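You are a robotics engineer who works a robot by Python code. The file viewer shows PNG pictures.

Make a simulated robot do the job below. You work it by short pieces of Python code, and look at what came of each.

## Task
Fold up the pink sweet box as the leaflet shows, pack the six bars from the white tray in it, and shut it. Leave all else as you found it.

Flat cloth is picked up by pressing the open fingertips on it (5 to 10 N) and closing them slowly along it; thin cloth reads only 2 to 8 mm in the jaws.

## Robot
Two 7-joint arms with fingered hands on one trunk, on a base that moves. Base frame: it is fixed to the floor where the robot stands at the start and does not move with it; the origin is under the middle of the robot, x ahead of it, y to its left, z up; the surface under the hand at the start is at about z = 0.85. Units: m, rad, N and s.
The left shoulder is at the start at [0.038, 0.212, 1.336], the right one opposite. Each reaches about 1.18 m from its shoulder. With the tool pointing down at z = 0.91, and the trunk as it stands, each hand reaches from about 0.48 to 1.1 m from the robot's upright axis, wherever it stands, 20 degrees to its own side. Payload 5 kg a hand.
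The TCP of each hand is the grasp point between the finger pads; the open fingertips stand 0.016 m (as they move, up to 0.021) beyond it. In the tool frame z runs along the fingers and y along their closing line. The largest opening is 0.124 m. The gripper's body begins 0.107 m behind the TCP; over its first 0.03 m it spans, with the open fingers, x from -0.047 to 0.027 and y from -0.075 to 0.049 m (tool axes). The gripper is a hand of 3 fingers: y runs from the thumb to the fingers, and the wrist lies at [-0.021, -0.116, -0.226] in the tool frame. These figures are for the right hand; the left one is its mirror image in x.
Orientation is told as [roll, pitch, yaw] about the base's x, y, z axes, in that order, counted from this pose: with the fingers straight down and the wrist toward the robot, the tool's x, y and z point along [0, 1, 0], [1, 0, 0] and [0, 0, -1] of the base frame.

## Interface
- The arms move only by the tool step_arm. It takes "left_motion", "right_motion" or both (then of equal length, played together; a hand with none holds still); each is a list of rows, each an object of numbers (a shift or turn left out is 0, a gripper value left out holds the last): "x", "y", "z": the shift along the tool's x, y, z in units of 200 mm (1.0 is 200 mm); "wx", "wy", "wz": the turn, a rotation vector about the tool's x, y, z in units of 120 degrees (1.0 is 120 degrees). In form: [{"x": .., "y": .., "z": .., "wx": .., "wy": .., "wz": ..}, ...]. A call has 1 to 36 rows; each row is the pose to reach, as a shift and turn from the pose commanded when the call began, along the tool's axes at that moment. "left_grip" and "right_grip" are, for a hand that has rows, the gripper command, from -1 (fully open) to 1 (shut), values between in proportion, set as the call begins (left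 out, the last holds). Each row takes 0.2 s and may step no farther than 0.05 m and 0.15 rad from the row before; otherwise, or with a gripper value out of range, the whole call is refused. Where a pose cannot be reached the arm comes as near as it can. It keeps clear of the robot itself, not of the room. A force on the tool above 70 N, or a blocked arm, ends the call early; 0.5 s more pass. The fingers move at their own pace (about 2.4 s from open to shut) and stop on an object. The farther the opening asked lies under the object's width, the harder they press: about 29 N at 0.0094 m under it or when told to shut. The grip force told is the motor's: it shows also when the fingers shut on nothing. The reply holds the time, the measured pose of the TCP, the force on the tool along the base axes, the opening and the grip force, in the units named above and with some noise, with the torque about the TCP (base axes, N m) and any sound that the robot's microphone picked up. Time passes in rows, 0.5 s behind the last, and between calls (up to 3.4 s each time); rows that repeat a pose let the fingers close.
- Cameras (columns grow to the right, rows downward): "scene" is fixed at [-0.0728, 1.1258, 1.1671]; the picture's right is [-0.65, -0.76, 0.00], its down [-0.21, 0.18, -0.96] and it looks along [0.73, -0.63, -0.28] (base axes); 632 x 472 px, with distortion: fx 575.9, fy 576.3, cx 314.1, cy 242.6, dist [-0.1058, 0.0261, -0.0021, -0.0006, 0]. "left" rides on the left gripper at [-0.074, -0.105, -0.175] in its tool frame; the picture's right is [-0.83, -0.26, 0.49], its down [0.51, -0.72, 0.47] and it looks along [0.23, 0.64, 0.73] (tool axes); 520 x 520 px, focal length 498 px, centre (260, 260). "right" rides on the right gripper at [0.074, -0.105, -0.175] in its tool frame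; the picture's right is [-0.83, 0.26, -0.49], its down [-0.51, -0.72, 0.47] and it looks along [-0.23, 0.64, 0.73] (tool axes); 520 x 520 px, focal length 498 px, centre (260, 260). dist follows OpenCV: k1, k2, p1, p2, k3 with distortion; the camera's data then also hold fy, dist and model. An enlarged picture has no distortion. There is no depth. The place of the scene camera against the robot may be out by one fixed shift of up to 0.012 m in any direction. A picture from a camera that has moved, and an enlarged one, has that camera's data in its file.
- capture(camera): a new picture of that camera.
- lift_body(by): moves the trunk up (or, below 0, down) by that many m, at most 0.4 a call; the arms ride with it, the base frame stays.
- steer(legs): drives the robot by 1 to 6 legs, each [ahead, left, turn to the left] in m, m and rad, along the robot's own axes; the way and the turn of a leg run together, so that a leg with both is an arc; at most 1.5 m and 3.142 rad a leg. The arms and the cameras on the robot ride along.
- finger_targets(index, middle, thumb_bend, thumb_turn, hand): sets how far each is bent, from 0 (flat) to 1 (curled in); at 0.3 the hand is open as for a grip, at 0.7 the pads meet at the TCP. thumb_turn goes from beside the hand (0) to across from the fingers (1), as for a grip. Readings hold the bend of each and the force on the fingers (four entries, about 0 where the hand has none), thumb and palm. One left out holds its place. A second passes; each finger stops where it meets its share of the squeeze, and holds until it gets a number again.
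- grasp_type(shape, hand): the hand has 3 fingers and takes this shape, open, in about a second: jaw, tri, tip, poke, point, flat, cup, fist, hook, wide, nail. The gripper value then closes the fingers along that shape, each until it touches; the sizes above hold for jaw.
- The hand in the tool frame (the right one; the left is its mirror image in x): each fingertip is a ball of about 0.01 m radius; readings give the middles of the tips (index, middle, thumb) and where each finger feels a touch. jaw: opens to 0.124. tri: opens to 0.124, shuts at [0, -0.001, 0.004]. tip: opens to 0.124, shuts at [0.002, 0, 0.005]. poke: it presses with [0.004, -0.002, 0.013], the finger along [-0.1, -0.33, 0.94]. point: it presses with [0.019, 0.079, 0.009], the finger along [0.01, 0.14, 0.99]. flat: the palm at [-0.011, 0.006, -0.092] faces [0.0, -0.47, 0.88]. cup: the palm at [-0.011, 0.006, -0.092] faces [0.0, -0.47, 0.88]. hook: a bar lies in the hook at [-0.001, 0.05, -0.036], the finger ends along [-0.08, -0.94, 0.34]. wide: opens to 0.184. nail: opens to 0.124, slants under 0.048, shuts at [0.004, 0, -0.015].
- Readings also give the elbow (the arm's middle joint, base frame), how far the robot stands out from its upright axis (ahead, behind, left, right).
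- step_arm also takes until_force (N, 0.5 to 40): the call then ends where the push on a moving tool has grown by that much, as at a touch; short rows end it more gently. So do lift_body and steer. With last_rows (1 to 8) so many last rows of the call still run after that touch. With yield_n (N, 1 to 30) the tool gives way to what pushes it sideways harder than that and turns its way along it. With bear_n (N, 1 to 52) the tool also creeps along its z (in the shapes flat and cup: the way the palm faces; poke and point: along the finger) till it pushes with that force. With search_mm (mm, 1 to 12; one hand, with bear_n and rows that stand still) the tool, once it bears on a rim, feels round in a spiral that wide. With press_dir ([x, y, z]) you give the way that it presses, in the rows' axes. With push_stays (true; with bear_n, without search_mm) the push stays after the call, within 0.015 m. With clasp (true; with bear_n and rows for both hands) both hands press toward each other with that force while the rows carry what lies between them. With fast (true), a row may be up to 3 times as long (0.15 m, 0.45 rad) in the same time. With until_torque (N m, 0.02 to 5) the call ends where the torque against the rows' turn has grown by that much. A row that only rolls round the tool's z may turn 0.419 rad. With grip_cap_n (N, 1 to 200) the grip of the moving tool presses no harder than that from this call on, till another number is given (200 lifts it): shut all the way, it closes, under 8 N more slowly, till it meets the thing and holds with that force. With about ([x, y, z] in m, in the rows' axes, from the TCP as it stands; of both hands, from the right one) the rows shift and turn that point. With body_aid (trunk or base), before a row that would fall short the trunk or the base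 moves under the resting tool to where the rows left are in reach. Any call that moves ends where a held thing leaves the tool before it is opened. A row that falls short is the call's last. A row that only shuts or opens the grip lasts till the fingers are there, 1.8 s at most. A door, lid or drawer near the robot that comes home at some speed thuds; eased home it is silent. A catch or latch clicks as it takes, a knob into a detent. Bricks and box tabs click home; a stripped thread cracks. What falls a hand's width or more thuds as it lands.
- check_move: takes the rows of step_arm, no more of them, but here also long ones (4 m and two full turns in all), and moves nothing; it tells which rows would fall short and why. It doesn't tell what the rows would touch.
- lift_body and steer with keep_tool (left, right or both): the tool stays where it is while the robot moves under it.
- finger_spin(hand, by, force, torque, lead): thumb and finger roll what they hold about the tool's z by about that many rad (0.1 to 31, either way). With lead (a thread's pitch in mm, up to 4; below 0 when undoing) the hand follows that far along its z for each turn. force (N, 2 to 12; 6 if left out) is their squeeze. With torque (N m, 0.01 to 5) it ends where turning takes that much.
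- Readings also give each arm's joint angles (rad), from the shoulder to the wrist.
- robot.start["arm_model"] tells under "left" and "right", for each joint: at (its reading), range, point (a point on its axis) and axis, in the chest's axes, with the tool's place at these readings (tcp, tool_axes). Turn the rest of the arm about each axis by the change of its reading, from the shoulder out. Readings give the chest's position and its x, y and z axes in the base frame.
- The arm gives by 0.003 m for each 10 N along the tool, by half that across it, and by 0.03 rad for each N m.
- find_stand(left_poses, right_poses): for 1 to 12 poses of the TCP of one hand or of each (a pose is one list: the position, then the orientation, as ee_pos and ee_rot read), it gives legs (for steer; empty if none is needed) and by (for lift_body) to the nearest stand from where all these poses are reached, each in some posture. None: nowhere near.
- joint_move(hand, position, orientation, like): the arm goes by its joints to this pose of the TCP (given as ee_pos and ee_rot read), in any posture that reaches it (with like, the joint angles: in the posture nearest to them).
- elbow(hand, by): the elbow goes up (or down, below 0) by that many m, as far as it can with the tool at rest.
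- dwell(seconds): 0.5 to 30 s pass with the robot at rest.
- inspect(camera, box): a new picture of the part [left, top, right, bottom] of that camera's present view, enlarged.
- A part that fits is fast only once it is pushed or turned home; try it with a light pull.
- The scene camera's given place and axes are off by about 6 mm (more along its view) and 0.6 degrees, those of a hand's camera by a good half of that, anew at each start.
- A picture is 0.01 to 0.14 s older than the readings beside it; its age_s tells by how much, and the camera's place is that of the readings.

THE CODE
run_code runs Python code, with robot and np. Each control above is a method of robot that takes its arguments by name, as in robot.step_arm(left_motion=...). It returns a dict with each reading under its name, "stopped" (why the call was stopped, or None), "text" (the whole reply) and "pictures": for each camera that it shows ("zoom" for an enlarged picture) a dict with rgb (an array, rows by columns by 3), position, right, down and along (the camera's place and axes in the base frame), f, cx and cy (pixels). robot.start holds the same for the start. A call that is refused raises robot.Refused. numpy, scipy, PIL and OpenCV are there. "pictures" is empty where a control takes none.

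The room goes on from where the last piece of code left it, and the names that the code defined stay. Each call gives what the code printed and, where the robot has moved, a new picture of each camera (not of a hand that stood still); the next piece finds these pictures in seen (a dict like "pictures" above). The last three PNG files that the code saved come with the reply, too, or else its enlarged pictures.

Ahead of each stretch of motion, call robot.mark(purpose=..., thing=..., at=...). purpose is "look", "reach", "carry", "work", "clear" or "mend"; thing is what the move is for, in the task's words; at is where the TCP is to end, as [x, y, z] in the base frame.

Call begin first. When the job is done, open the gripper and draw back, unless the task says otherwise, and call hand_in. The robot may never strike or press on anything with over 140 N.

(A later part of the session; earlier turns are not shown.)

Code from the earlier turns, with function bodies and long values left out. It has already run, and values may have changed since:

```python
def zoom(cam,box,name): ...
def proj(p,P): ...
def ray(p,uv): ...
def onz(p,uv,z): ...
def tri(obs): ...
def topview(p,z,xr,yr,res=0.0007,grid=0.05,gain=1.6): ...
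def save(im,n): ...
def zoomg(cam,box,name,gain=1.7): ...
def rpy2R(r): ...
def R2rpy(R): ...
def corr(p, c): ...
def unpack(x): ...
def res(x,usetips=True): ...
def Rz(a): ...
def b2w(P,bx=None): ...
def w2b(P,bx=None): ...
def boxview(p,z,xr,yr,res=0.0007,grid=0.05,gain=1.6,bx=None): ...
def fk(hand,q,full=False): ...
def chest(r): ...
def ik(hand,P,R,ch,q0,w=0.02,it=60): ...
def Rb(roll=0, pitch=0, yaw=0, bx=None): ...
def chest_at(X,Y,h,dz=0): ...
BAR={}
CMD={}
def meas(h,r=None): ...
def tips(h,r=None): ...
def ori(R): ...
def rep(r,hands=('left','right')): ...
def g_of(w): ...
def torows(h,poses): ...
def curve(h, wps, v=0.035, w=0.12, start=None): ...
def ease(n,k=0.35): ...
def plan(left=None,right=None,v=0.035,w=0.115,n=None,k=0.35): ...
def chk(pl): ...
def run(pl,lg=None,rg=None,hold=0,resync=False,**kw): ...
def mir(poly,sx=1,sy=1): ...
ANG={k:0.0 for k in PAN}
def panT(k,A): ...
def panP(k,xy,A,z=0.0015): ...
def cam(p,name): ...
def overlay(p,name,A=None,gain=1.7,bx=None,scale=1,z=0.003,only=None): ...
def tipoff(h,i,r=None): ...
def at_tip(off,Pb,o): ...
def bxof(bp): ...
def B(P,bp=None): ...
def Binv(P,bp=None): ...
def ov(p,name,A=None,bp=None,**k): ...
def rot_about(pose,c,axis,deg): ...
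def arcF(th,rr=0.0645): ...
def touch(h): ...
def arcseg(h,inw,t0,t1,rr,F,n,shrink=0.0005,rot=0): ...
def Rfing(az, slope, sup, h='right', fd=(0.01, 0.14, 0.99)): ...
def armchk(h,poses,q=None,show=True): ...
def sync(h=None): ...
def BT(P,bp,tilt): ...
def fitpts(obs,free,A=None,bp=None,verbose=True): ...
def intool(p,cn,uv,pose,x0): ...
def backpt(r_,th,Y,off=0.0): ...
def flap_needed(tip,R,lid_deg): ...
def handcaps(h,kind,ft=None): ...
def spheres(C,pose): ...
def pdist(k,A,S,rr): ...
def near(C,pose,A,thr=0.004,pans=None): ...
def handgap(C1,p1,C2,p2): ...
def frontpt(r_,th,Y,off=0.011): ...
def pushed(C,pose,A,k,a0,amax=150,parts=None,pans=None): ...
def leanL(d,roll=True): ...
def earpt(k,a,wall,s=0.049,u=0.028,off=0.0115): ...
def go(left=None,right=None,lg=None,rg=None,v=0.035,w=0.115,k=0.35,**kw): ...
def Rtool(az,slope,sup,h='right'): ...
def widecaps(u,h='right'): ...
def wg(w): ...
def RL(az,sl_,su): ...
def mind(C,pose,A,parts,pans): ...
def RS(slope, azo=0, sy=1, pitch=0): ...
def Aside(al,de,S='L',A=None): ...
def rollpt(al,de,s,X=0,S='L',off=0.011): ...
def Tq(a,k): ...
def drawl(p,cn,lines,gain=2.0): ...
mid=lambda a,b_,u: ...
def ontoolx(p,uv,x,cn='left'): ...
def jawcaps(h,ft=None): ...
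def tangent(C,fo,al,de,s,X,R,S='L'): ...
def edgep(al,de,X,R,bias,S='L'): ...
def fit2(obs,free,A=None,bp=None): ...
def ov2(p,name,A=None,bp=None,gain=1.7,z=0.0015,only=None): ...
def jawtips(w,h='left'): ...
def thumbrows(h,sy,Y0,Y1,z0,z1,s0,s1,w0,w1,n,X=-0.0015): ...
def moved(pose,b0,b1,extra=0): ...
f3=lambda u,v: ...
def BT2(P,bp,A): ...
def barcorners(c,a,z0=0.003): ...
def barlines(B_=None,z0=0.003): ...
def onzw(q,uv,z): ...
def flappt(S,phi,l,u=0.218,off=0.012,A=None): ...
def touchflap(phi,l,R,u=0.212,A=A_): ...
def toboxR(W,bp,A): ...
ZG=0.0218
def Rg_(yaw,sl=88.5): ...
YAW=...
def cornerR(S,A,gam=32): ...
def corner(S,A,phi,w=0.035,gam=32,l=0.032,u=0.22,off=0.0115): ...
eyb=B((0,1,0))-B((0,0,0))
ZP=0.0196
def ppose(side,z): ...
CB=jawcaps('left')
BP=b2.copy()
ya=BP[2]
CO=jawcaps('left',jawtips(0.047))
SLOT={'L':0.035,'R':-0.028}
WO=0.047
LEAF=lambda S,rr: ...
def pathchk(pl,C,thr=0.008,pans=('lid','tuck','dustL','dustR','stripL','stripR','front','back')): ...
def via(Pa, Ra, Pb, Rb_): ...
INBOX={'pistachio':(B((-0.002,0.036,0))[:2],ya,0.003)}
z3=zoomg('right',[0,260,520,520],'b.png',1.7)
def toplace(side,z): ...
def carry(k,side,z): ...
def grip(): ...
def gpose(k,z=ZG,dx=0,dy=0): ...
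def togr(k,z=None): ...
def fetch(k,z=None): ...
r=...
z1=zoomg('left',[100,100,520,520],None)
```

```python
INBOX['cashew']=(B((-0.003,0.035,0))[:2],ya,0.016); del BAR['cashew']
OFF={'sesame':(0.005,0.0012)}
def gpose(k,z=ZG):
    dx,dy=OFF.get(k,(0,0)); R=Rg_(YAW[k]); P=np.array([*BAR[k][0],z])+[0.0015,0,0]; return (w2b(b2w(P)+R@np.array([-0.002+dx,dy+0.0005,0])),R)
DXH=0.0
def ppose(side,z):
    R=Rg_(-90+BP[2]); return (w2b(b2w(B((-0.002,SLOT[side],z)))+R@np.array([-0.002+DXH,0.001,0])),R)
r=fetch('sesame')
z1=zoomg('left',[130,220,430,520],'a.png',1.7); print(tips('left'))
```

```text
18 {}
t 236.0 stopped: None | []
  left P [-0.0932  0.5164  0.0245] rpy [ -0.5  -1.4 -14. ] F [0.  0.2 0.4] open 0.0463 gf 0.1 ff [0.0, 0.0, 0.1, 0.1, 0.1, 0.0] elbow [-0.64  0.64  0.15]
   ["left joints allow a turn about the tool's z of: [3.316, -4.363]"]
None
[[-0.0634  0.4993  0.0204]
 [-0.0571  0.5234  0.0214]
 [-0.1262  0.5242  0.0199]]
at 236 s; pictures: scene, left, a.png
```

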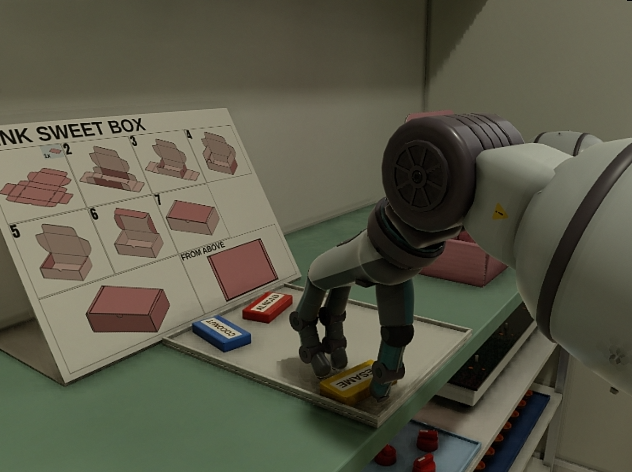

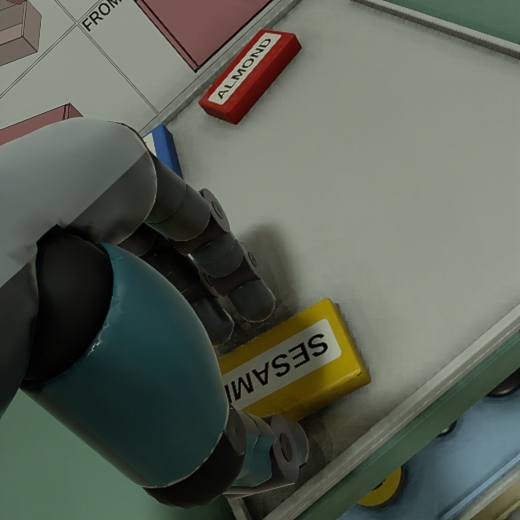

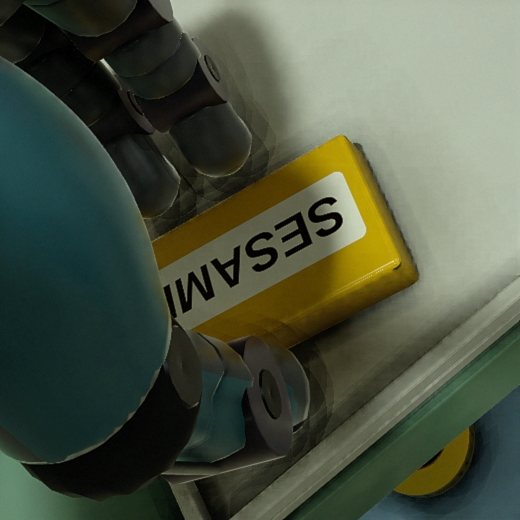

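```python
def grip(dz=0.0):
    P,R=CMD['left']; rows=[(P+[0,0,dz],R)]*(4 if dz else 1)
    r=run({'left':rows},lg=0.0,grip_cap_n=10); print(touch('left'))
    return 0.031<r['left_opening']<0.040 and min(r['left_finger forces'][0]+r['left_finger forces'][1],r['left_finger forces'][4])>4.5
DXH=0.005; SLOT['R']=-0.029
if grip(-0.002): r=carry('sesame','R',ZP+0.0138)
z1=zoomg('left',[100,100,520,520],None); save(ov2(z1,'left',ANG,only=['front','innerL','innerR']),'b.png')
```

```text
t 237.3 stopped: None | []
  left P [-0.0947  0.5176  0.0245] rpy [ -0.5  -1.4 -14. ] F [-0.2 -1.1  0.4] open 0.0368 gf 9.7 ff [5.9, 2.4, 0.1, 0.0, 8.1, 0.0] elbow [-0.63  0.64  0.15]
   ["left joints allow a turn about the tool's z of: [3.316, -4.363]"]
[[-0.0098, 0.0201, 0.0048], [0.0157, 0.0209, 0.0045], [0.0003, -0.0201, 0.0043]]
20 {'middle-stripR': (0.0068, 19)}
t 241.6 stopped: None | []
  left P [-0.0266 -0.0057  0.0353] rpy [ -1.4   0.2 -90.9] F [0.8 0.3 2.1] open 0.036 gf 10.3 ff [5.8, 2.4, 0.1, 0.1, 8.6, 0.1] elbow [-0.34  0.38  0.15]
   ["left joints allow a turn about the tool's z of: [2.443, -2.793]"]
[[-0.0089, 0.0199, 0.0051], [0.0149, 0.02, 0.0058], [0.0, -0.0202, 0.0037]] [[-0.009  -0.057   0.0306]
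 [ 0.0155 -0.0574  0.0314]
 [ 0.0005 -0.0018  0.0318]]
at 242 s; pictures: scene, left, b.png
```

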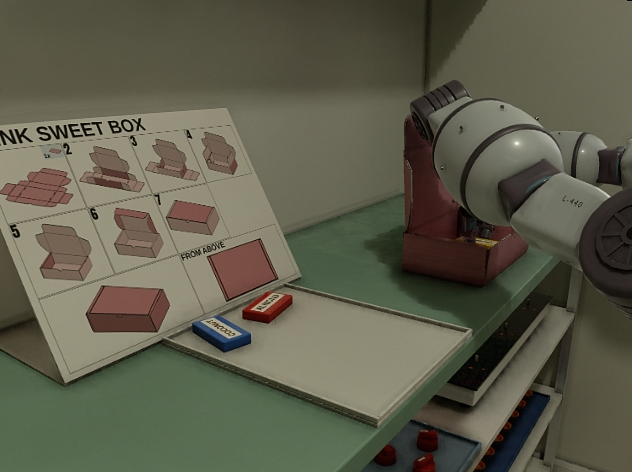

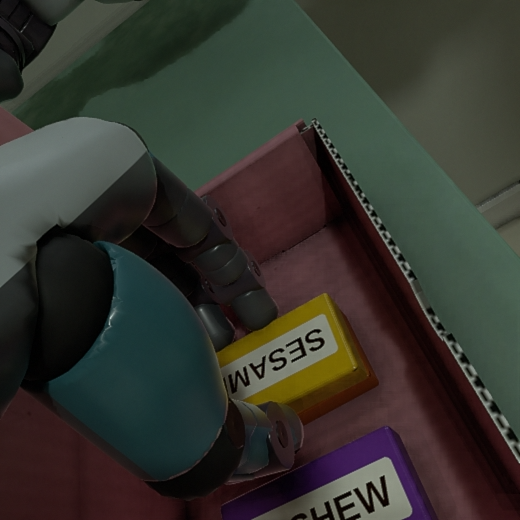

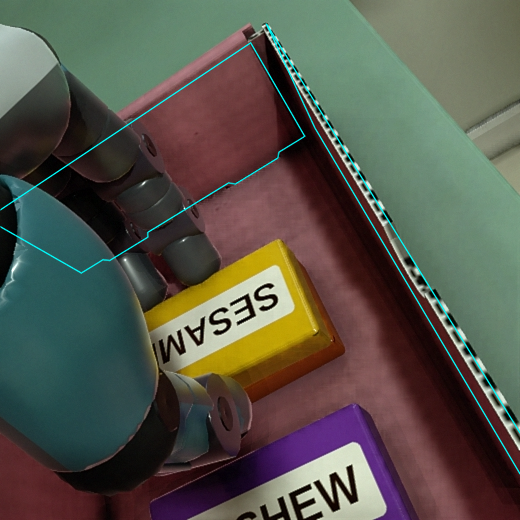

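```python
INBOX['sesame']=(B((-0.003,-0.03,0))[:2],ya,0.016); del BAR['sesame']
zr=zoomg('right',[100,70,330,300],None); zs=zoomg('scene',[0,90,330,400],None)
ln=[((0.16,y,0),(0.31,y,0.27),(0,255,255)) for y in(0.26,0.66)]+[((0.16,0.26,0),(0.16,0.66,0),(0,255,255)),((0.31,0.26,0.27),(0.31,0.66,0.27),(0,255,255))]
save(drawl(zr,'right',ln,1.5),'a.png'); save(drawl(zs,'scene',ln+barlines(),1.5),'b.png')
for sl in(88.5,86,84):
    R=Rg_(YAW['almond'],sl); p=(w2b(b2w([*BAR['almond'][0],0.0225+(88.5-sl)*0.0006])+R@np.array([0.003,-0.001,0])),R)
    print(sl,{n:round(float(LEAF(B(S),rr)),4) for n,(S,rr) in spheres(CO,p).items()},np.round(w2b(b2w(p[0])+jawtips(0.047)@R.T),4).tolist())
```

```text
88.5 {'index': 0.0107, 'middle': 0.0065, 'thumb': 0.0725, 'palm': 0.0684, 'wrist': 0.1548, 'cam': 0.1978} [[0.1435, 0.4147, 0.0184], [0.1378, 0.437, 0.0178], [0.0752, 0.4069, 0.0181]]
86 {'index': 0.0139, 'middle': 0.0097, 'thumb': 0.0723, 'palm': 0.0739, 'wrist': 0.1602, 'cam': 0.2024} [[0.1436, 0.4148, 0.0213], [0.1379, 0.437, 0.0208], [0.0754, 0.407, 0.018]]
84 {'index': 0.0162, 'middle': 0.0123, 'thumb': 0.072, 'palm': 0.0783, 'wrist': 0.1644, 'cam': 0.2059} [[0.1437, 0.4148, 0.0236], [0.138, 0.4371, 0.0231], [0.0757, 0.407, 0.018]]
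at 242 s; pictures: a.png, b.png
```

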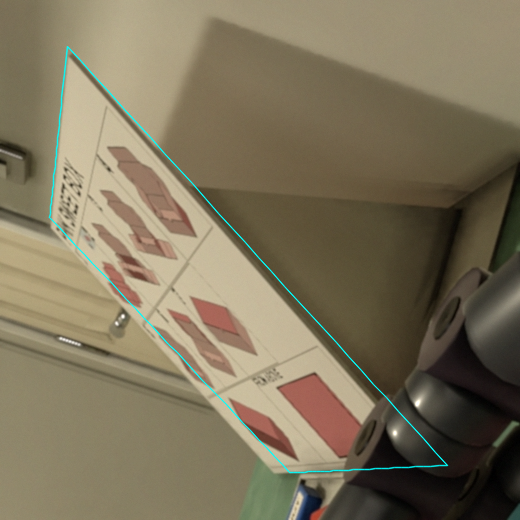

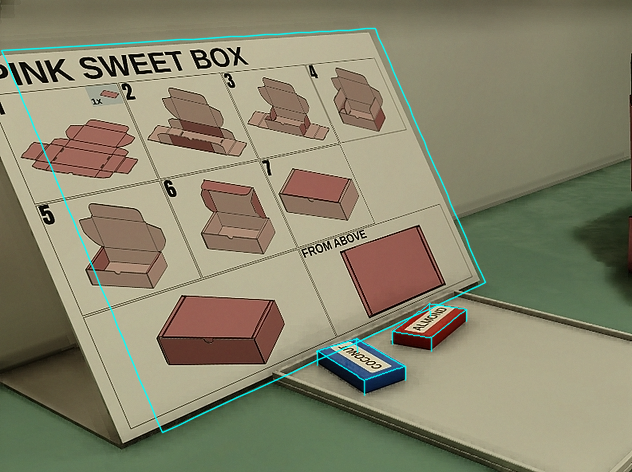

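```python
za=zoomg('right',[200,180,290,270],'a.png',1.5); zb=zoomg('scene',[215,100,315,300],'b.png',1.5); zc=zoomg('right',[110,80,200,170],'c.png',1.5)
```

```text
at 242 s; pictures: a.png, b.png, c.png
```

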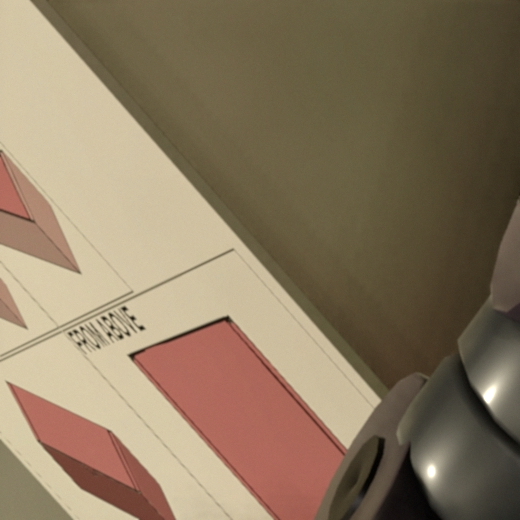

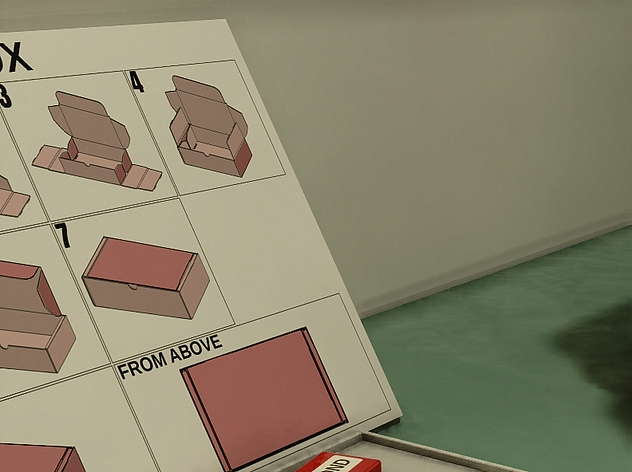

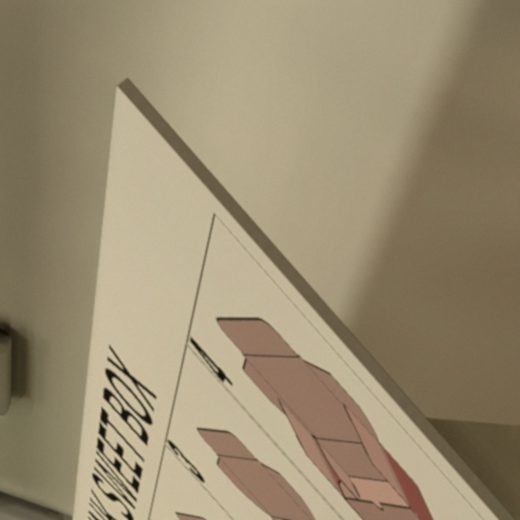

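```python
pts=[]
for (p,uv),uvs in(((zc,(119,86)),(225,19)),((zc,(214,214)),(233,60)),((za,(234,250)),(340,293)),((za,(230,318)),(306,327)),((za,(130,355)),(181,369))):
    X,e=tri([(cam(p,'right'),uv),(cam(zb,'scene'),uvs)]); X=w2b(X); pts.append(X); print(np.round(X,4),np.round(e,4),'model X %.4f'%(0.16+0.555*X[2]))
pts=np.array(pts); k_,x0_=np.polyfit(pts[:,2],pts[:,0],1); print(k_,x0_,'at z=.05',x0_+k_*0.05)
```

```text
[0.309  0.2707 0.2668] [0.0012 0.0012] model X 0.3081
[0.2936 0.2807 0.2405] [0.0014 0.0014] model X 0.2935
[0.2044 0.2802 0.088 ] [0.0008 0.0008] model X 0.2088
[0.1971 0.3244 0.0751] [0.0004 0.0004] model X 0.2017
[0.1975 0.4365 0.0752] [0.0004 0.0004] model X 0.2017
0.5836431723728885 0.15329486221860442 at z=.05 0.18247702083724884
at 242 s; pictures: none, as the robot has not moved
```

```python
LEAF=lambda S,rr: np.where(S[:,1]>0.25-rr,((0.1533+0.584*S[:,2])-S[:,0])*0.8635-rr,9).min()
OFF['almond']=(0.009,-0.0017); SLP={'almond':86}; SLH=88.5
def gpose(k,z=ZG):
    dx,dy=OFF.get(k,(0,0)); R=Rg_(YAW[k],SLP.get(k,88.5)); P=np.array([*BAR[k][0],z])+[0.0015,0,0]; return (w2b(b2w(P)+R@np.array([-0.002+dx,dy+0.0005,0])),R)
def ppose(side,z):
    R=Rg_(-90+BP[2],SLH); return (w2b(b2w(B((-0.002,SLOT[side],z)))+R@np.array([-0.002+DXH,0.001,0])),R)
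wl=togr('almond',1); wl.append(gpose('almond',0.04)); pl=plan(left=wl,v=0.037,w=0.125,k=0.7); pc=pathchk(pl['left'],CO); print(len(pl['left']),pc); armchk('left',wl[-2:])
pl['left']=[CMD['left']]+pl['left']
robot.mark(purpose='reach',thing='almond bar',at=list(b2w(gpose('almond')[0])))
r=run(pl,lg=WO); print(touch('left'),tips('left'),w2b(CMD['left'][0]))
z1=zoomg('left',[100,150,430,480],None); save(drawl(z1,'left',barlines(),1.7),'a.png'); zs=zoomg('scene',[190,210,350,340],'b.png',1.6); zr=zoomg('right',[180,180,300,340],'c.png',1.5)
```

```text
21 {'middle-stripR': (0.006, 0), 'middle-dustL': (-0.0005, 9), 'middle-leaf': (0.0128, 20), 'index-leaf': (0.0171, 20)}
left [0.109 0.419 0.052] err 0.000 0.000 marg 0.71 [ 0.83  0.56 -0.38  1.59  0.32 -1.3   0.57] elbow [-0.43  0.54  0.15] wrist [-0.02  0.41  0.27]
left [0.109 0.419 0.04 ] err 0.000 0.000 marg 0.75 [ 0.85  0.62 -0.47  1.58  0.36 -1.25  0.64] elbow [-0.43  0.55  0.17] wrist [-0.02  0.41  0.26]
t 247.3 stopped: None | []
  left P [0.1073 0.4196 0.0415] rpy [ 0.9 -3.7 13.1] F [-0.2 -0.   0.3] open 0.0465 gf 0.0 ff [0.1, 0.1, 0.0, 0.0, 0.0, 0.1] elbow [-0.44  0.51  0.13]
   ["left joints allow a turn about the tool's z of: [3.316, -2.967]"]
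None [[0.1417 0.4183 0.0382]
 [0.1357 0.4432 0.0391]
 [0.0743 0.4119 0.0371]] [0.1092 0.4186 0.0399]
at 247 s; pictures: scene, left, a.png, b.png, c.png
```

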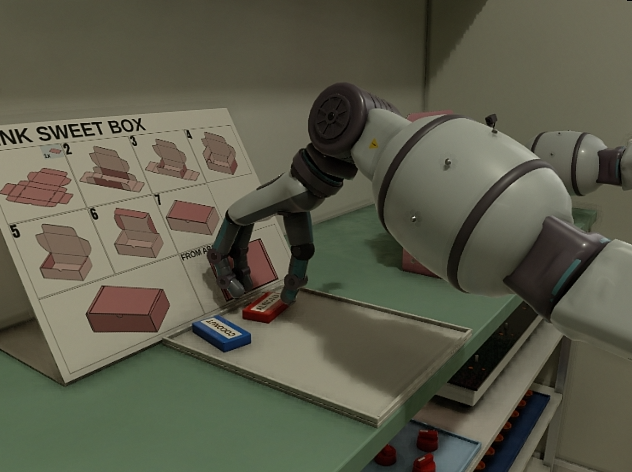

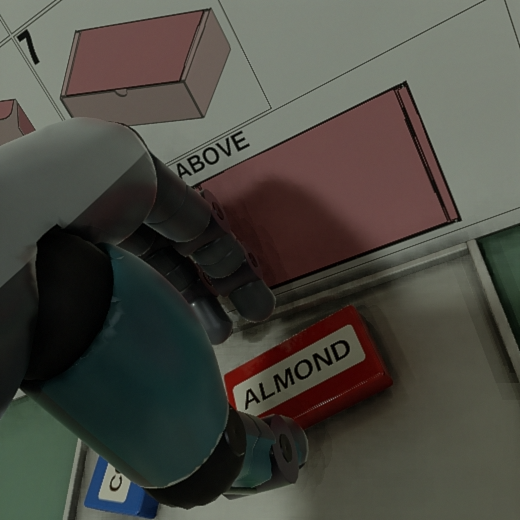

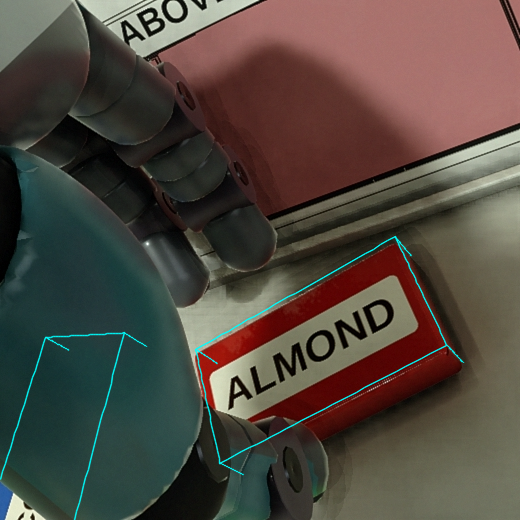

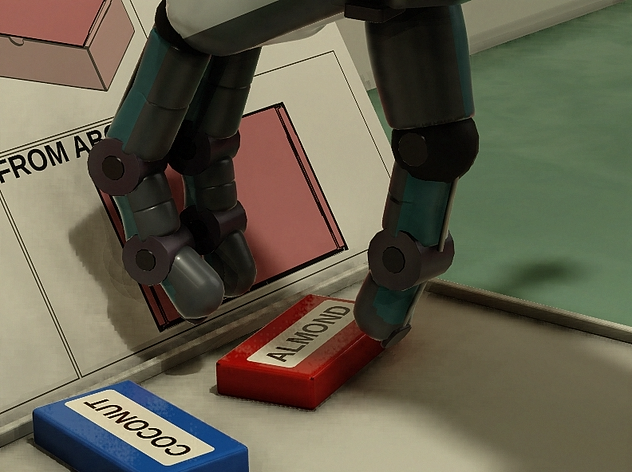

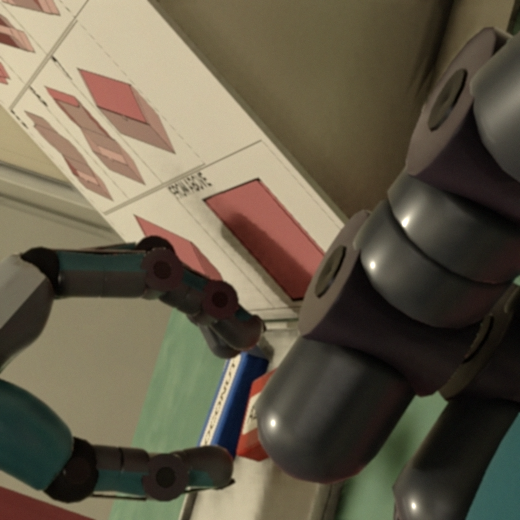

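```python
r=run(plan(left=[gpose('almond',0.0213)],n=4,k=0.7),until_force=3.0); print(touch('left'),tips('left'))
zr=zoomg('right',[190,220,280,310],'c.png',1.5); zs=zoomg('scene',[190,210,350,340],'b.png',1.6)
```

```text
t 249.0 stopped: stopped in row 4 (left hand): the force on the tool changed by as much as was asked; the commanded pose now lies on the row's line, as far along as the tool got | []
  left P [0.1063 0.4193 0.0237] rpy [ 1.  -3.7 13.1] F [ 0.5 -0.6  0. ] open 0.0468 gf 0.2 ff [0.0, 0.0, 0.1, 0.1, 0.1, 0.0] elbow [-0.44  0.5   0.12]
   ["left joints allow a turn about the tool's z of: [3.316, -2.967]", "stopped in row 4 (left hand): the force on the tool changed by as much as was asked; the commanded pose now lies on the row's line, as far along as the tool got"]
None [[0.1407 0.418  0.0204]
 [0.1347 0.4429 0.0213]
 [0.0733 0.4116 0.0193]]
at 249 s; pictures: scene, left, c.png, b.png
```

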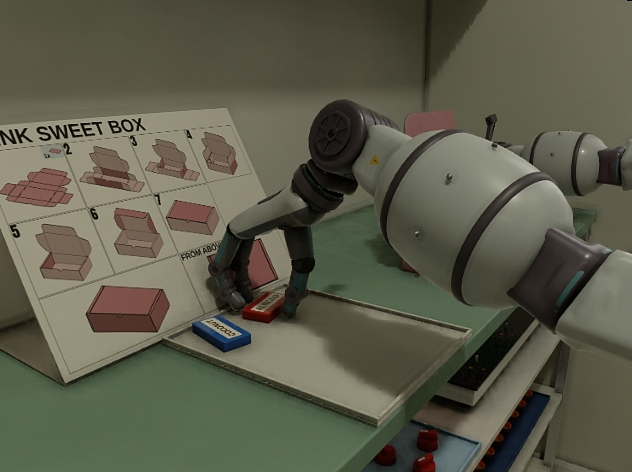

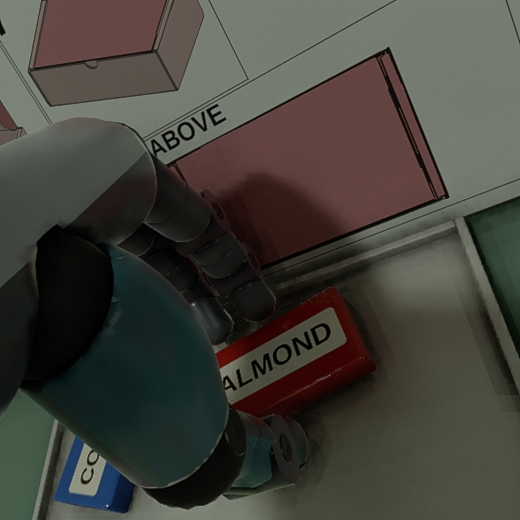

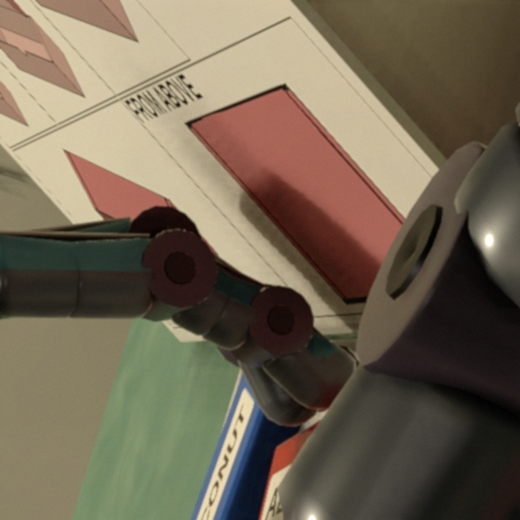

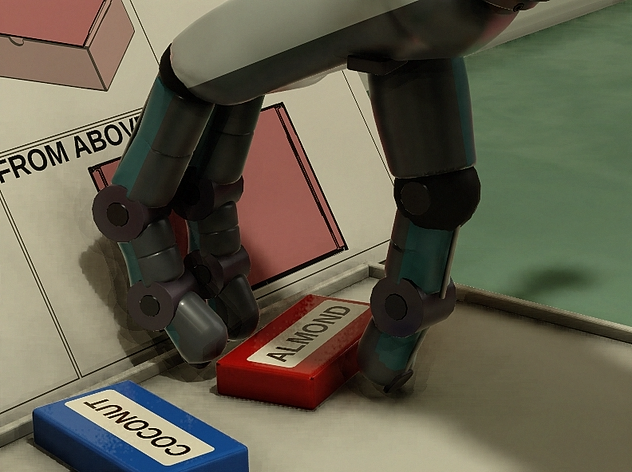

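```python
def via(Pa,Ra,Pb,Rb_):
    m1=np.array([Pa[0]-0.014,0.18,0.104]); m2=np.array([0.62*(Pa[0]-0.02)+0.38*Pb[0],0.18+0.6*(Pb[1]-0.18),0.10])
    return [(m1,mid(Ra,Rb_,0.17)),(m2,mid(Ra,Rb_,0.66))]
def carry(k,side,z):
    wl=toplace(side,z); pl=plan(left=wl,v=0.036,w=0.125,k=0.75); pc=pathchk(pl['left'],CB); print(len(pl['left']),pc)
    if any(v[0]<0.004 for v in pc.values()): return None
    robot.mark(purpose='carry',thing=k+' bar',at=list(b2w(wl[-1][0])))
    r=run(pl); print(touch('left'),Binv(tips('left'))); return r
CMD['left']=(meas('left')[0]+b2w([0.0015,0,-0.0012])-b2w([0,0,0]),CMD['left'][1]) if False else CMD['left']
DXH=0.009; SLH=86; SLOT['L']=0.036
if grip(): r=carry('almond','L',ZP+0.0275)
z1=zoomg('left',[100,30,520,450],None); save(ov2(z1,'left',ANG,only=['front','innerL','innerR']),'b.png')
```

```text
t 250.1 stopped: None | []
  left P [0.1063 0.4193 0.0235] rpy [ 1.  -3.7 13.1] F [-0.1 -0.4 -0.3] open 0.0366 gf 9.8 ff [6.1, 1.4, 0.1, 0.0, 7.7, 0.0] elbow [-0.44  0.5   0.12]
   ["left joints allow a turn about the tool's z of: [3.316, -2.967]"]
[[-0.0079, 0.0178, 0.0061], [0.0161, 0.0187, 0.0057], [-0.0003, -0.0211, 0.0043]]
21 {'middle-leaf': (0.0159, 0), 'middle-dustL': (0.0033, 12)}
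at 250 s; pictures: scene, left, b.png
```

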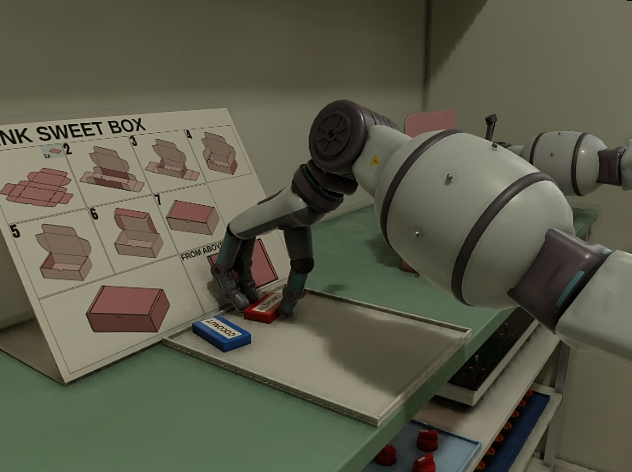

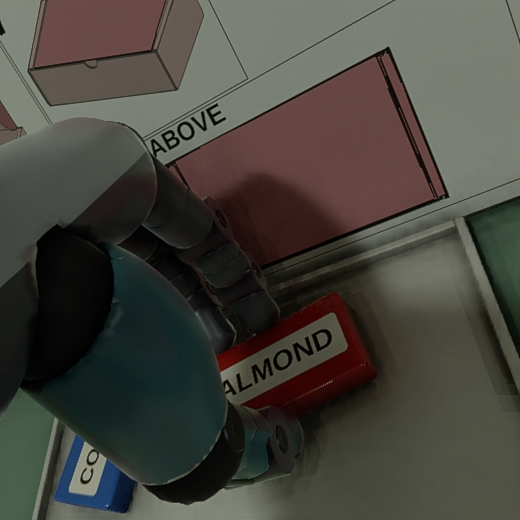

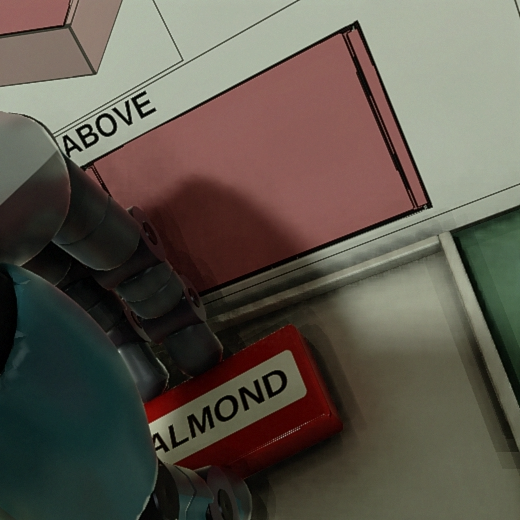

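```python
pr_=robot.capture(camera='right')['pictures']['right']
dif=np.abs(pr_['rgb'].astype(float)-z3['rgb'].astype(float)).mean(2) if False else None
save(ov2(pr_,'right',ANG,only=['lid','tuck','dustR','sideR','back']),'a.png')
def via(Pa,Ra,Pb,Rb_):
    m1=np.array([Pa[0]-0.026,0.18,0.104]); m2=np.array([0.62*(Pa[0]-0.025)+0.38*Pb[0],0.18+0.6*(Pb[1]-0.18),0.10])
    return [(m1,mid(Ra,Rb_,0.15)),(m2,mid(Ra,Rb_,0.64))]
r=carry('almond','L',ZP+0.0275)
z1=zoomg('left',[100,30,520,450],None); save(ov2(z1,'left',ANG,only=['front','innerL','innerR']),'b.png')
```

```text
21 {'middle-leaf': (0.0161, 0)}
t 254.8 stopped: None | []
  left P [-0.019   0.0567  0.0483] rpy [ -4.2   0.  -90.6] F [ 0.8 -0.3  6.9] open 0.0355 gf 9.5 ff [7.6, 2.4, 0.0, 0.0, 9.8, 0.1] elbow [-0.35  0.43  0.15]
   ["left joints allow a turn about the tool's z of: [2.443, -2.967]"]
[[-0.0076, 0.0183, 0.0057], [0.0159, 0.019, 0.0063], [0.0005, -0.021, 0.0039]] [[-0.0021  0.0068  0.0451]
 [ 0.0228  0.0054  0.046 ]
 [ 0.0073  0.0613  0.0436]]
at 255 s; pictures: scene, left, a.png, b.png
```

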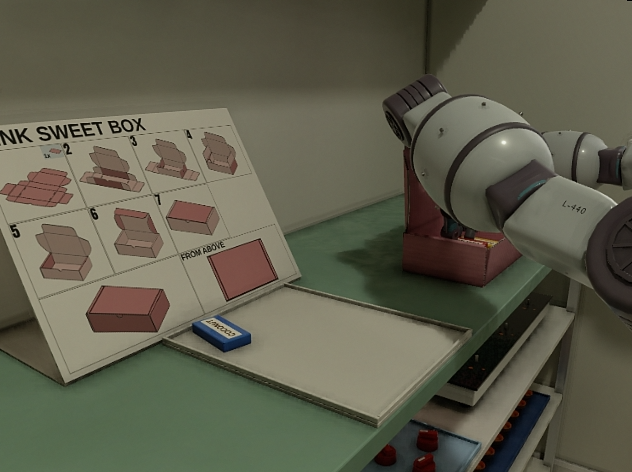

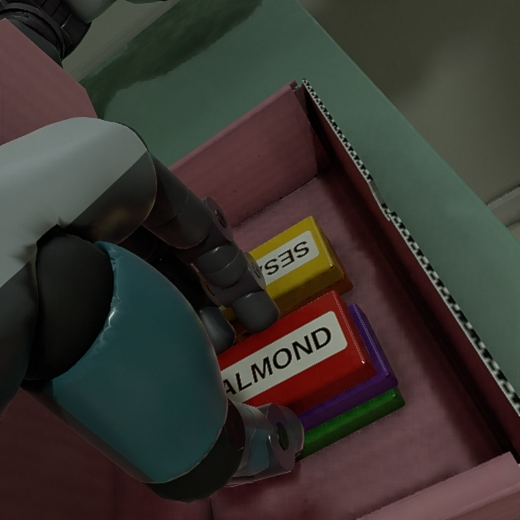

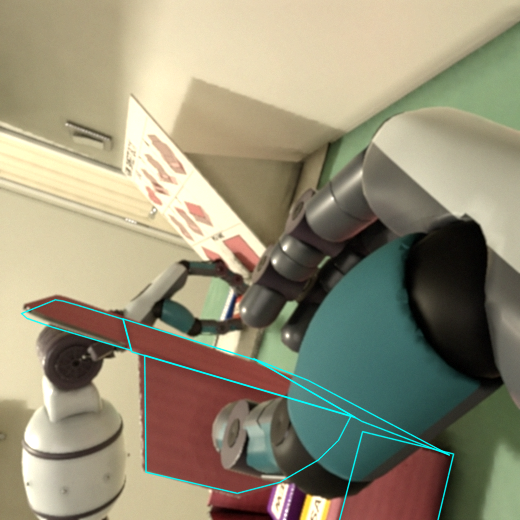

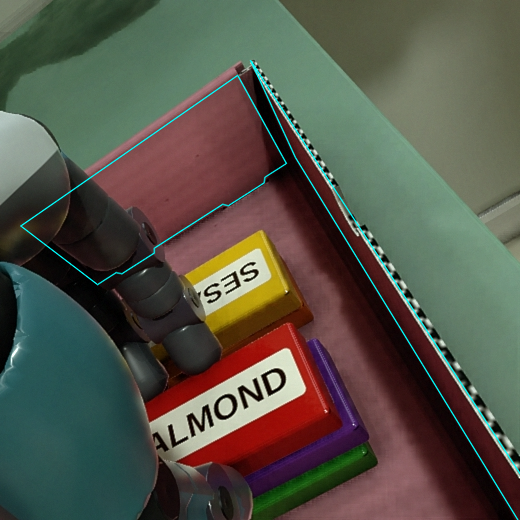

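```python
INBOX['almond']=(B((-0.002,0.0335,0))[:2],ya,0.030); del BAR['almond']
OFF['coconut']=(0.004,0.001); SLH=88.5
def fetch(k,z=None):
    wl=togr(k,z)
    if z is None: wl[-1]=gpose(k,ZG-0.0004)
    pl=plan(left=wl,v=0.037,w=0.125,k=0.7); pc=pathchk(pl['left'],CO); print(len(pl['left']),pc)
    if any(v[0]<0.003 for v in pc.values()): return None
    pl['left']=[CMD['left']]+pl['left']
    robot.mark(purpose='reach',thing=k+' bar',at=list(b2w(gpose(k)[0])))
    r=run(pl,lg=WO); print(touch('left')); return r
r=fetch('coconut'); print(tips('left'))
z1=zoomg('left',[130,220,430,520],'a.png',1.7)
DXH=0.004
if r and not r['stopped'] and r['left_force'][2]<2.5 and tips('left')[:,2].max()<0.0222 and grip(): r=carry('coconut','R',ZP+0.029)
z1=zoomg('left',[100,60,520,480],None); save(ov2(z1,'left',ANG,only=['front','innerL','innerR']),'b.png')
```

```text
18 {}
t 261.4 stopped: None | []
  left P [0.1051 0.5096 0.0218] rpy [  -1.5    0.2 -103.3] F [ 0.3 -1.  -0.3] open 0.0468 gf 0.0 ff [0.0, 0.0, 0.0, 0.0, 0.0, 0.0] elbow [-0.25  0.47  0.35]
   ["left joints allow a turn about the tool's z of: [0.0, -4.363]"]
None
[[0.0887 0.4793 0.0176]
 [0.1126 0.4739 0.0178]
 [0.1119 0.5423 0.0185]]
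t 262.9 stopped: None | []
  left P [0.1055 0.5091 0.0219] rpy [  -1.5    0.2 -103.3] F [ 0.6  0.7 -0.1] open 0.0363 gf 10.4 ff [6.1, 3.3, 0.0, 0.1, 9.4, 0.0] elbow [-0.25  0.47  0.35]
   ["left joints allow a turn about the tool's z of: [0.0, -4.363]"]
[[-0.0085, 0.0191, 0.0042], [0.0163, 0.0206, 0.0041], [0.0001, -0.0181, 0.0042]]
20 {}
t 267.4 stopped: None | []
  left P [-0.0242 -0.0074  0.0498] rpy [ -1.3  -0.2 -90.9] F [ 0.7 -0.2 -0.7] open 0.0362 gf 9.7 ff [6.1, 2.9, 0.1, 0.1, 8.9, 0.0] elbow [-0.31  0.42  0.2 ]
   ["left joints allow a turn about the tool's z of: [2.443, -2.793]"]
[[-0.0086, 0.0188, 0.0038], [0.0152, 0.0189, 0.004], [-0.0008, -0.0206, 0.0041]] [[-0.0065 -0.0578  0.0456]
 [ 0.0186 -0.0585  0.0457]
 [ 0.0013 -0.0027  0.0467]]
at 267 s; pictures: scene, left, a.png, b.png
```

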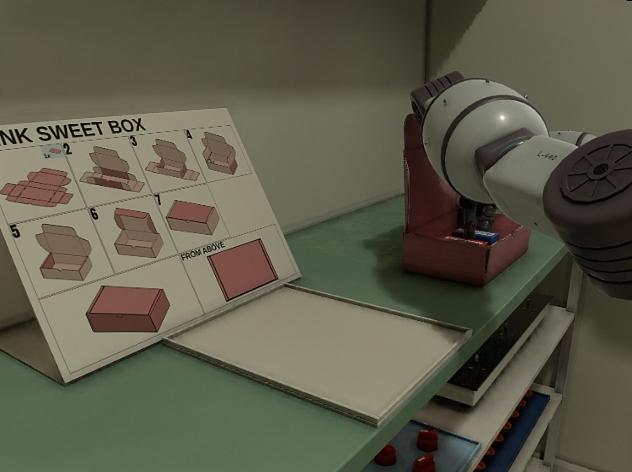

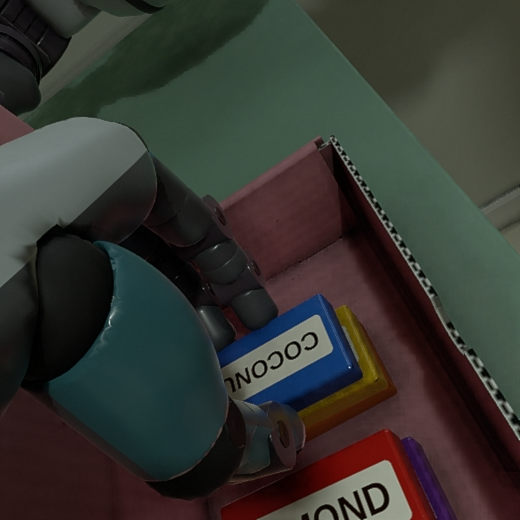

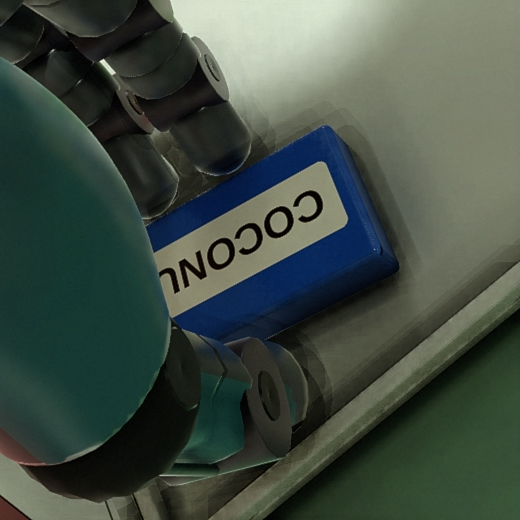

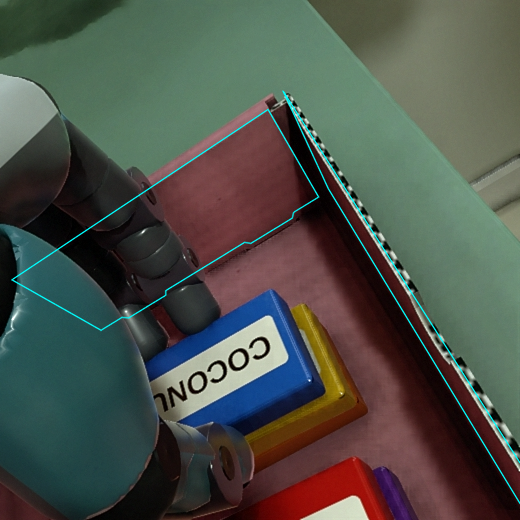

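```python
P,R=CMD['left']; r=run(plan(left=[(w2b(P)+[-0.002,0.0005,-0.003],R)],n=1))
INBOX['coconut']=(B((-0.002,-0.029,0))[:2],ya,0.030); del BAR['coconut']
WC={'L':0.040,'R':0.0358}; HN={'L':'left','R':'right'}; CC_={S:jawcaps(HN[S],jawtips(WC[S],HN[S])) for S in 'LR'}
PHI={'L':97,'R':108}; LL={'L':0.037,'R':0.028}; GAM={}
for S in 'LR':
    A=dict(ANG,lid=20,dustL=PHI['L'],dustR=PHI['R'])
    for g in range(26,48,2):
        p=corner(S,A,PHI[S],WC[S],g,LL[S],0.224); d=mind(CC_[S],p,A,['index','middle'],['lid'])
        if d<0.0012: GAM[S]=g; print(S,g,near(CC_[S],p,A,0.01),np.round((Binv(w2b(b2w(p[0])+jawtips(WC[S],HN[S])@p[1].T))-panT('lid',A)[1])@panT('lid',A)[0],3).tolist()); break
def cg(S,lid,phi=None,back=84,l=None,out=0.0):
    A=dict(ANG,lid=lid,back=back); p=corner(S,A,PHI[S] if phi is None else phi,WC[S],GAM[S],l or LL[S],0.224); sy=1 if S=='L' else -1
    return (p[0]+sy*out*eyb,p[1])
eyb=B((0,1,0))-B((0,0,0)); exb=B((1,0,0))-B((0,0,0))
Pl,Rl=CMD['left']; Pl=w2b(Pl); pre=cg('L',3,27,l=0.04)
wl=[(Pl+[0,0,0.03],Rl),(Pl+[-0.006,0.02,0.055],Rl),(B((-0.025,0.13,0.12)),mid(Rl,pre[1],0.2)),(B((0.0,0.215,0.145)),mid(Rl,pre[1],0.55)),(pre[0]+0.045*eyb+0.004*exb,mid(Rl,pre[1],0.95)),pre]
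pll=plan(left=wl,v=0.036,w=0.125,k=0.5)['left']; CW=jawcaps('left',jawtips(0.047)); print(len(pll),pathchk(pll,CW,0.01)); armchk('left',wl)
preR=cg('R',3,70,l=0.03); print(near(CC_['R'],preR,ANG,0.01)); print(pathchk(plan(right=[preR],n=5)['right'],CC_['R'],0.01))
```

```text
t 268.0 stopped: None | []
  left P [-0.0258 -0.0059  0.0475] rpy [ -1.5  -0.4 -90.9] F [0.9 0.2 4.1] open 0.0362 gf 9.9 ff [6.1, 3.6, 0.0, 0.1, 9.7, 0.0] elbow [-0.31  0.43  0.2 ]
   ["left joints allow a turn about the tool's z of: [2.443, -2.793]"]
L 34 ['index-lid 1', 'middle-lid 0', 'thumb-dustL -1'] [[0.232, 0.075, -0.01], [0.209, 0.075, -0.01], [0.224, 0.111, 0.04]]
R 40 ['index-lid 2', 'middle-lid 1', 'thumb-dustR -0'] [[0.232, -0.068, -0.011], [0.209, -0.068, -0.01], [0.224, -0.106, 0.032]]
19 {'middle-dustL': (-0.0002, 8), 'thumb-dustL': (0.0062, 18)}
left [-0.029 -0.005  0.076] err 0.000 0.000 marg 0.80 [ 1.25  0.4  -1.07  1.52  1.42 -1.21 -0.7 ] elbow [-0.29  0.45  0.24] wrist [-0.01  0.12  0.3 ]
left [-0.035  0.015  0.101] err 0.000 0.000 marg 0.82 [ 1.31  0.47 -1.13  1.57  1.49 -1.19 -0.67] elbow [-0.29  0.48  0.27] wrist [-0.01  0.14  0.32]
left [-0.049  0.155  0.12 ] err 0.000 0.000 marg 0.71 [ 1.21  0.67 -0.96  1.54  1.81 -1.29 -0.69] elbow [-0.35  0.57  0.27] wrist [0.01 0.31 0.31]
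left [-0.023  0.239  0.145] err 0.000 0.000 marg 0.48 [ 1.08  0.62 -0.66  1.21  2.05 -1.53 -0.48] elbow [-0.36  0.55  0.23] wrist [0.07 0.45 0.24]
left [0.081 0.198 0.155] err 0.000 0.000 marg 0.42 [ 1.1   0.31 -0.32  0.75  1.98 -1.58 -0.07] elbow [-0.31  0.43  0.2 ] wrist [0.12 0.45 0.14]
left [0.076 0.153 0.155] err 0.000 0.000 marg 0.50 [ 1.03  0.25 -0.25  0.86  1.92 -1.51  0.05] elbow [-0.33  0.4   0.17] wrist [0.11 0.4  0.13]
['index-lid 9', 'middle-lid 8', 'thumb-dustR 4']
{'index-lid': (0.0095, 4), 'middle-lid': (0.0084, 4), 'thumb-dustR': (0.0042, 4)}
at 268 s; pictures: scene
```

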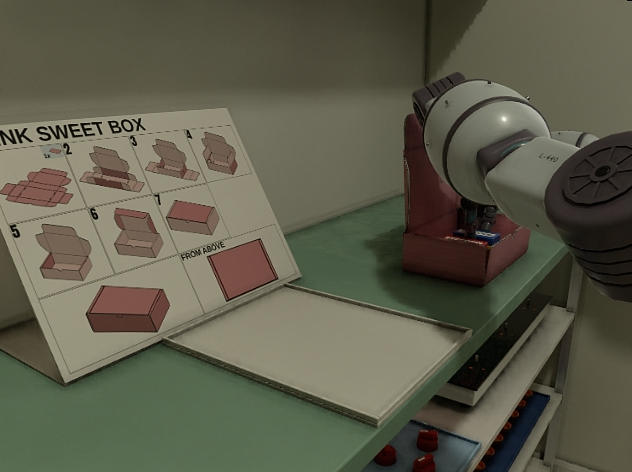

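```python
WC['L']=0.046; CC_['L']=jawcaps('left',jawtips(0.046))
for g in range(26,56,1):
    A=dict(ANG,lid=20,dustL=97); p=corner('L',A,97,WC['L'],g,LL['L'],0.224)
    if mind(CC_['L'],p,A,['index','middle'],['lid'])>-0.0003: GAM['L']=g; print(g,near(CC_['L'],p,A,0.01)); break
pre=cg('L',3,27,l=0.04)
wl=[(Pl+[0,0,0.03],Rl),(Pl+[-0.008,0.02,0.055],Rl),(B((-0.038,0.13,0.12)),mid(Rl,pre[1],0.15)),(B((-0.01,0.228,0.145)),mid(Rl,pre[1],0.5)),(pre[0]+0.05*eyb+0.002*exb,mid(Rl,pre[1],0.93)),pre]
pll=plan(left=wl,v=0.036,w=0.125,k=0.5)['left']; pc=pathchk(pll,CW,0.012); print(len(pll),pc); armchk('left',wl[-2:])
if all(v[0]>0.004 for v in pc.values()):
    pr=plan(right=[preR],n=6,k=0.9)['right']; pll=[CMD['left']]+pll; pr=[CMD['right']]*(len(pll)-6)+pr
    robot.mark(purpose='reach',thing='dust flaps of the lid',at=list(b2w(pre[0])))
    r=run({'left':pll,'right':pr},lg=0.046); print(touch('left'),touch('right'))
    z1=zoomg('left',[0,0,520,520],None); z3=zoomg('right',[0,0,520,520],None); on=['lid','tuck','dustL','dustR','back','sideL','sideR']
    save(ov2(z1,'left',ANG,only=on),'a.png'); save(ov2(z3,'right',ANG,only=on),'b.png')
```

```text
26 ['middle-lid 10', 'thumb-dustL -0']
21 {'thumb-dustL': (0.0071, 20)}
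left [0.083 0.206 0.155] err 0.000 0.000 marg 0.54 [ 1.01  0.33 -0.25  0.91  1.93 -1.47 -0.03] elbow [-0.34  0.44  0.17] wrist [0.1  0.46 0.15]
left [0.08  0.156 0.155] err 0.000 0.000 marg 0.63 [ 0.93  0.26 -0.18  1.02  1.86 -1.37  0.12] elbow [-0.37  0.41  0.14] wrist [0.08 0.41 0.13]
t 274.2 stopped: None | []
  left P [0.0818 0.1558 0.153 ] rpy [-63.3  93.1 -90.4] F [ 0.6  0.4 -1.1] open 0.0459 gf 0.1 ff [0.1, 0.0, 0.0, 0.0, 0.0, 0.0] elbow [-0.36  0.47  0.17]
  right P [ 0.0537 -0.0882  0.1543] rpy [51.  92.7 89.7] F [-0.7  0.7  0.3] open 0.0358 gf 0.0 ff [0.1, 0.0, 0.0, 0.0, 0.2, 0.1] elbow [-0.33 -0.29  0.19]
   ["left joints allow a turn about the tool's z of: [0.873, -1.92]", "right joints allow a turn about the tool's z of: [1.571, -0.524]"]
None None
at 274 s; pictures: scene, right, left, a.png, b.png
```

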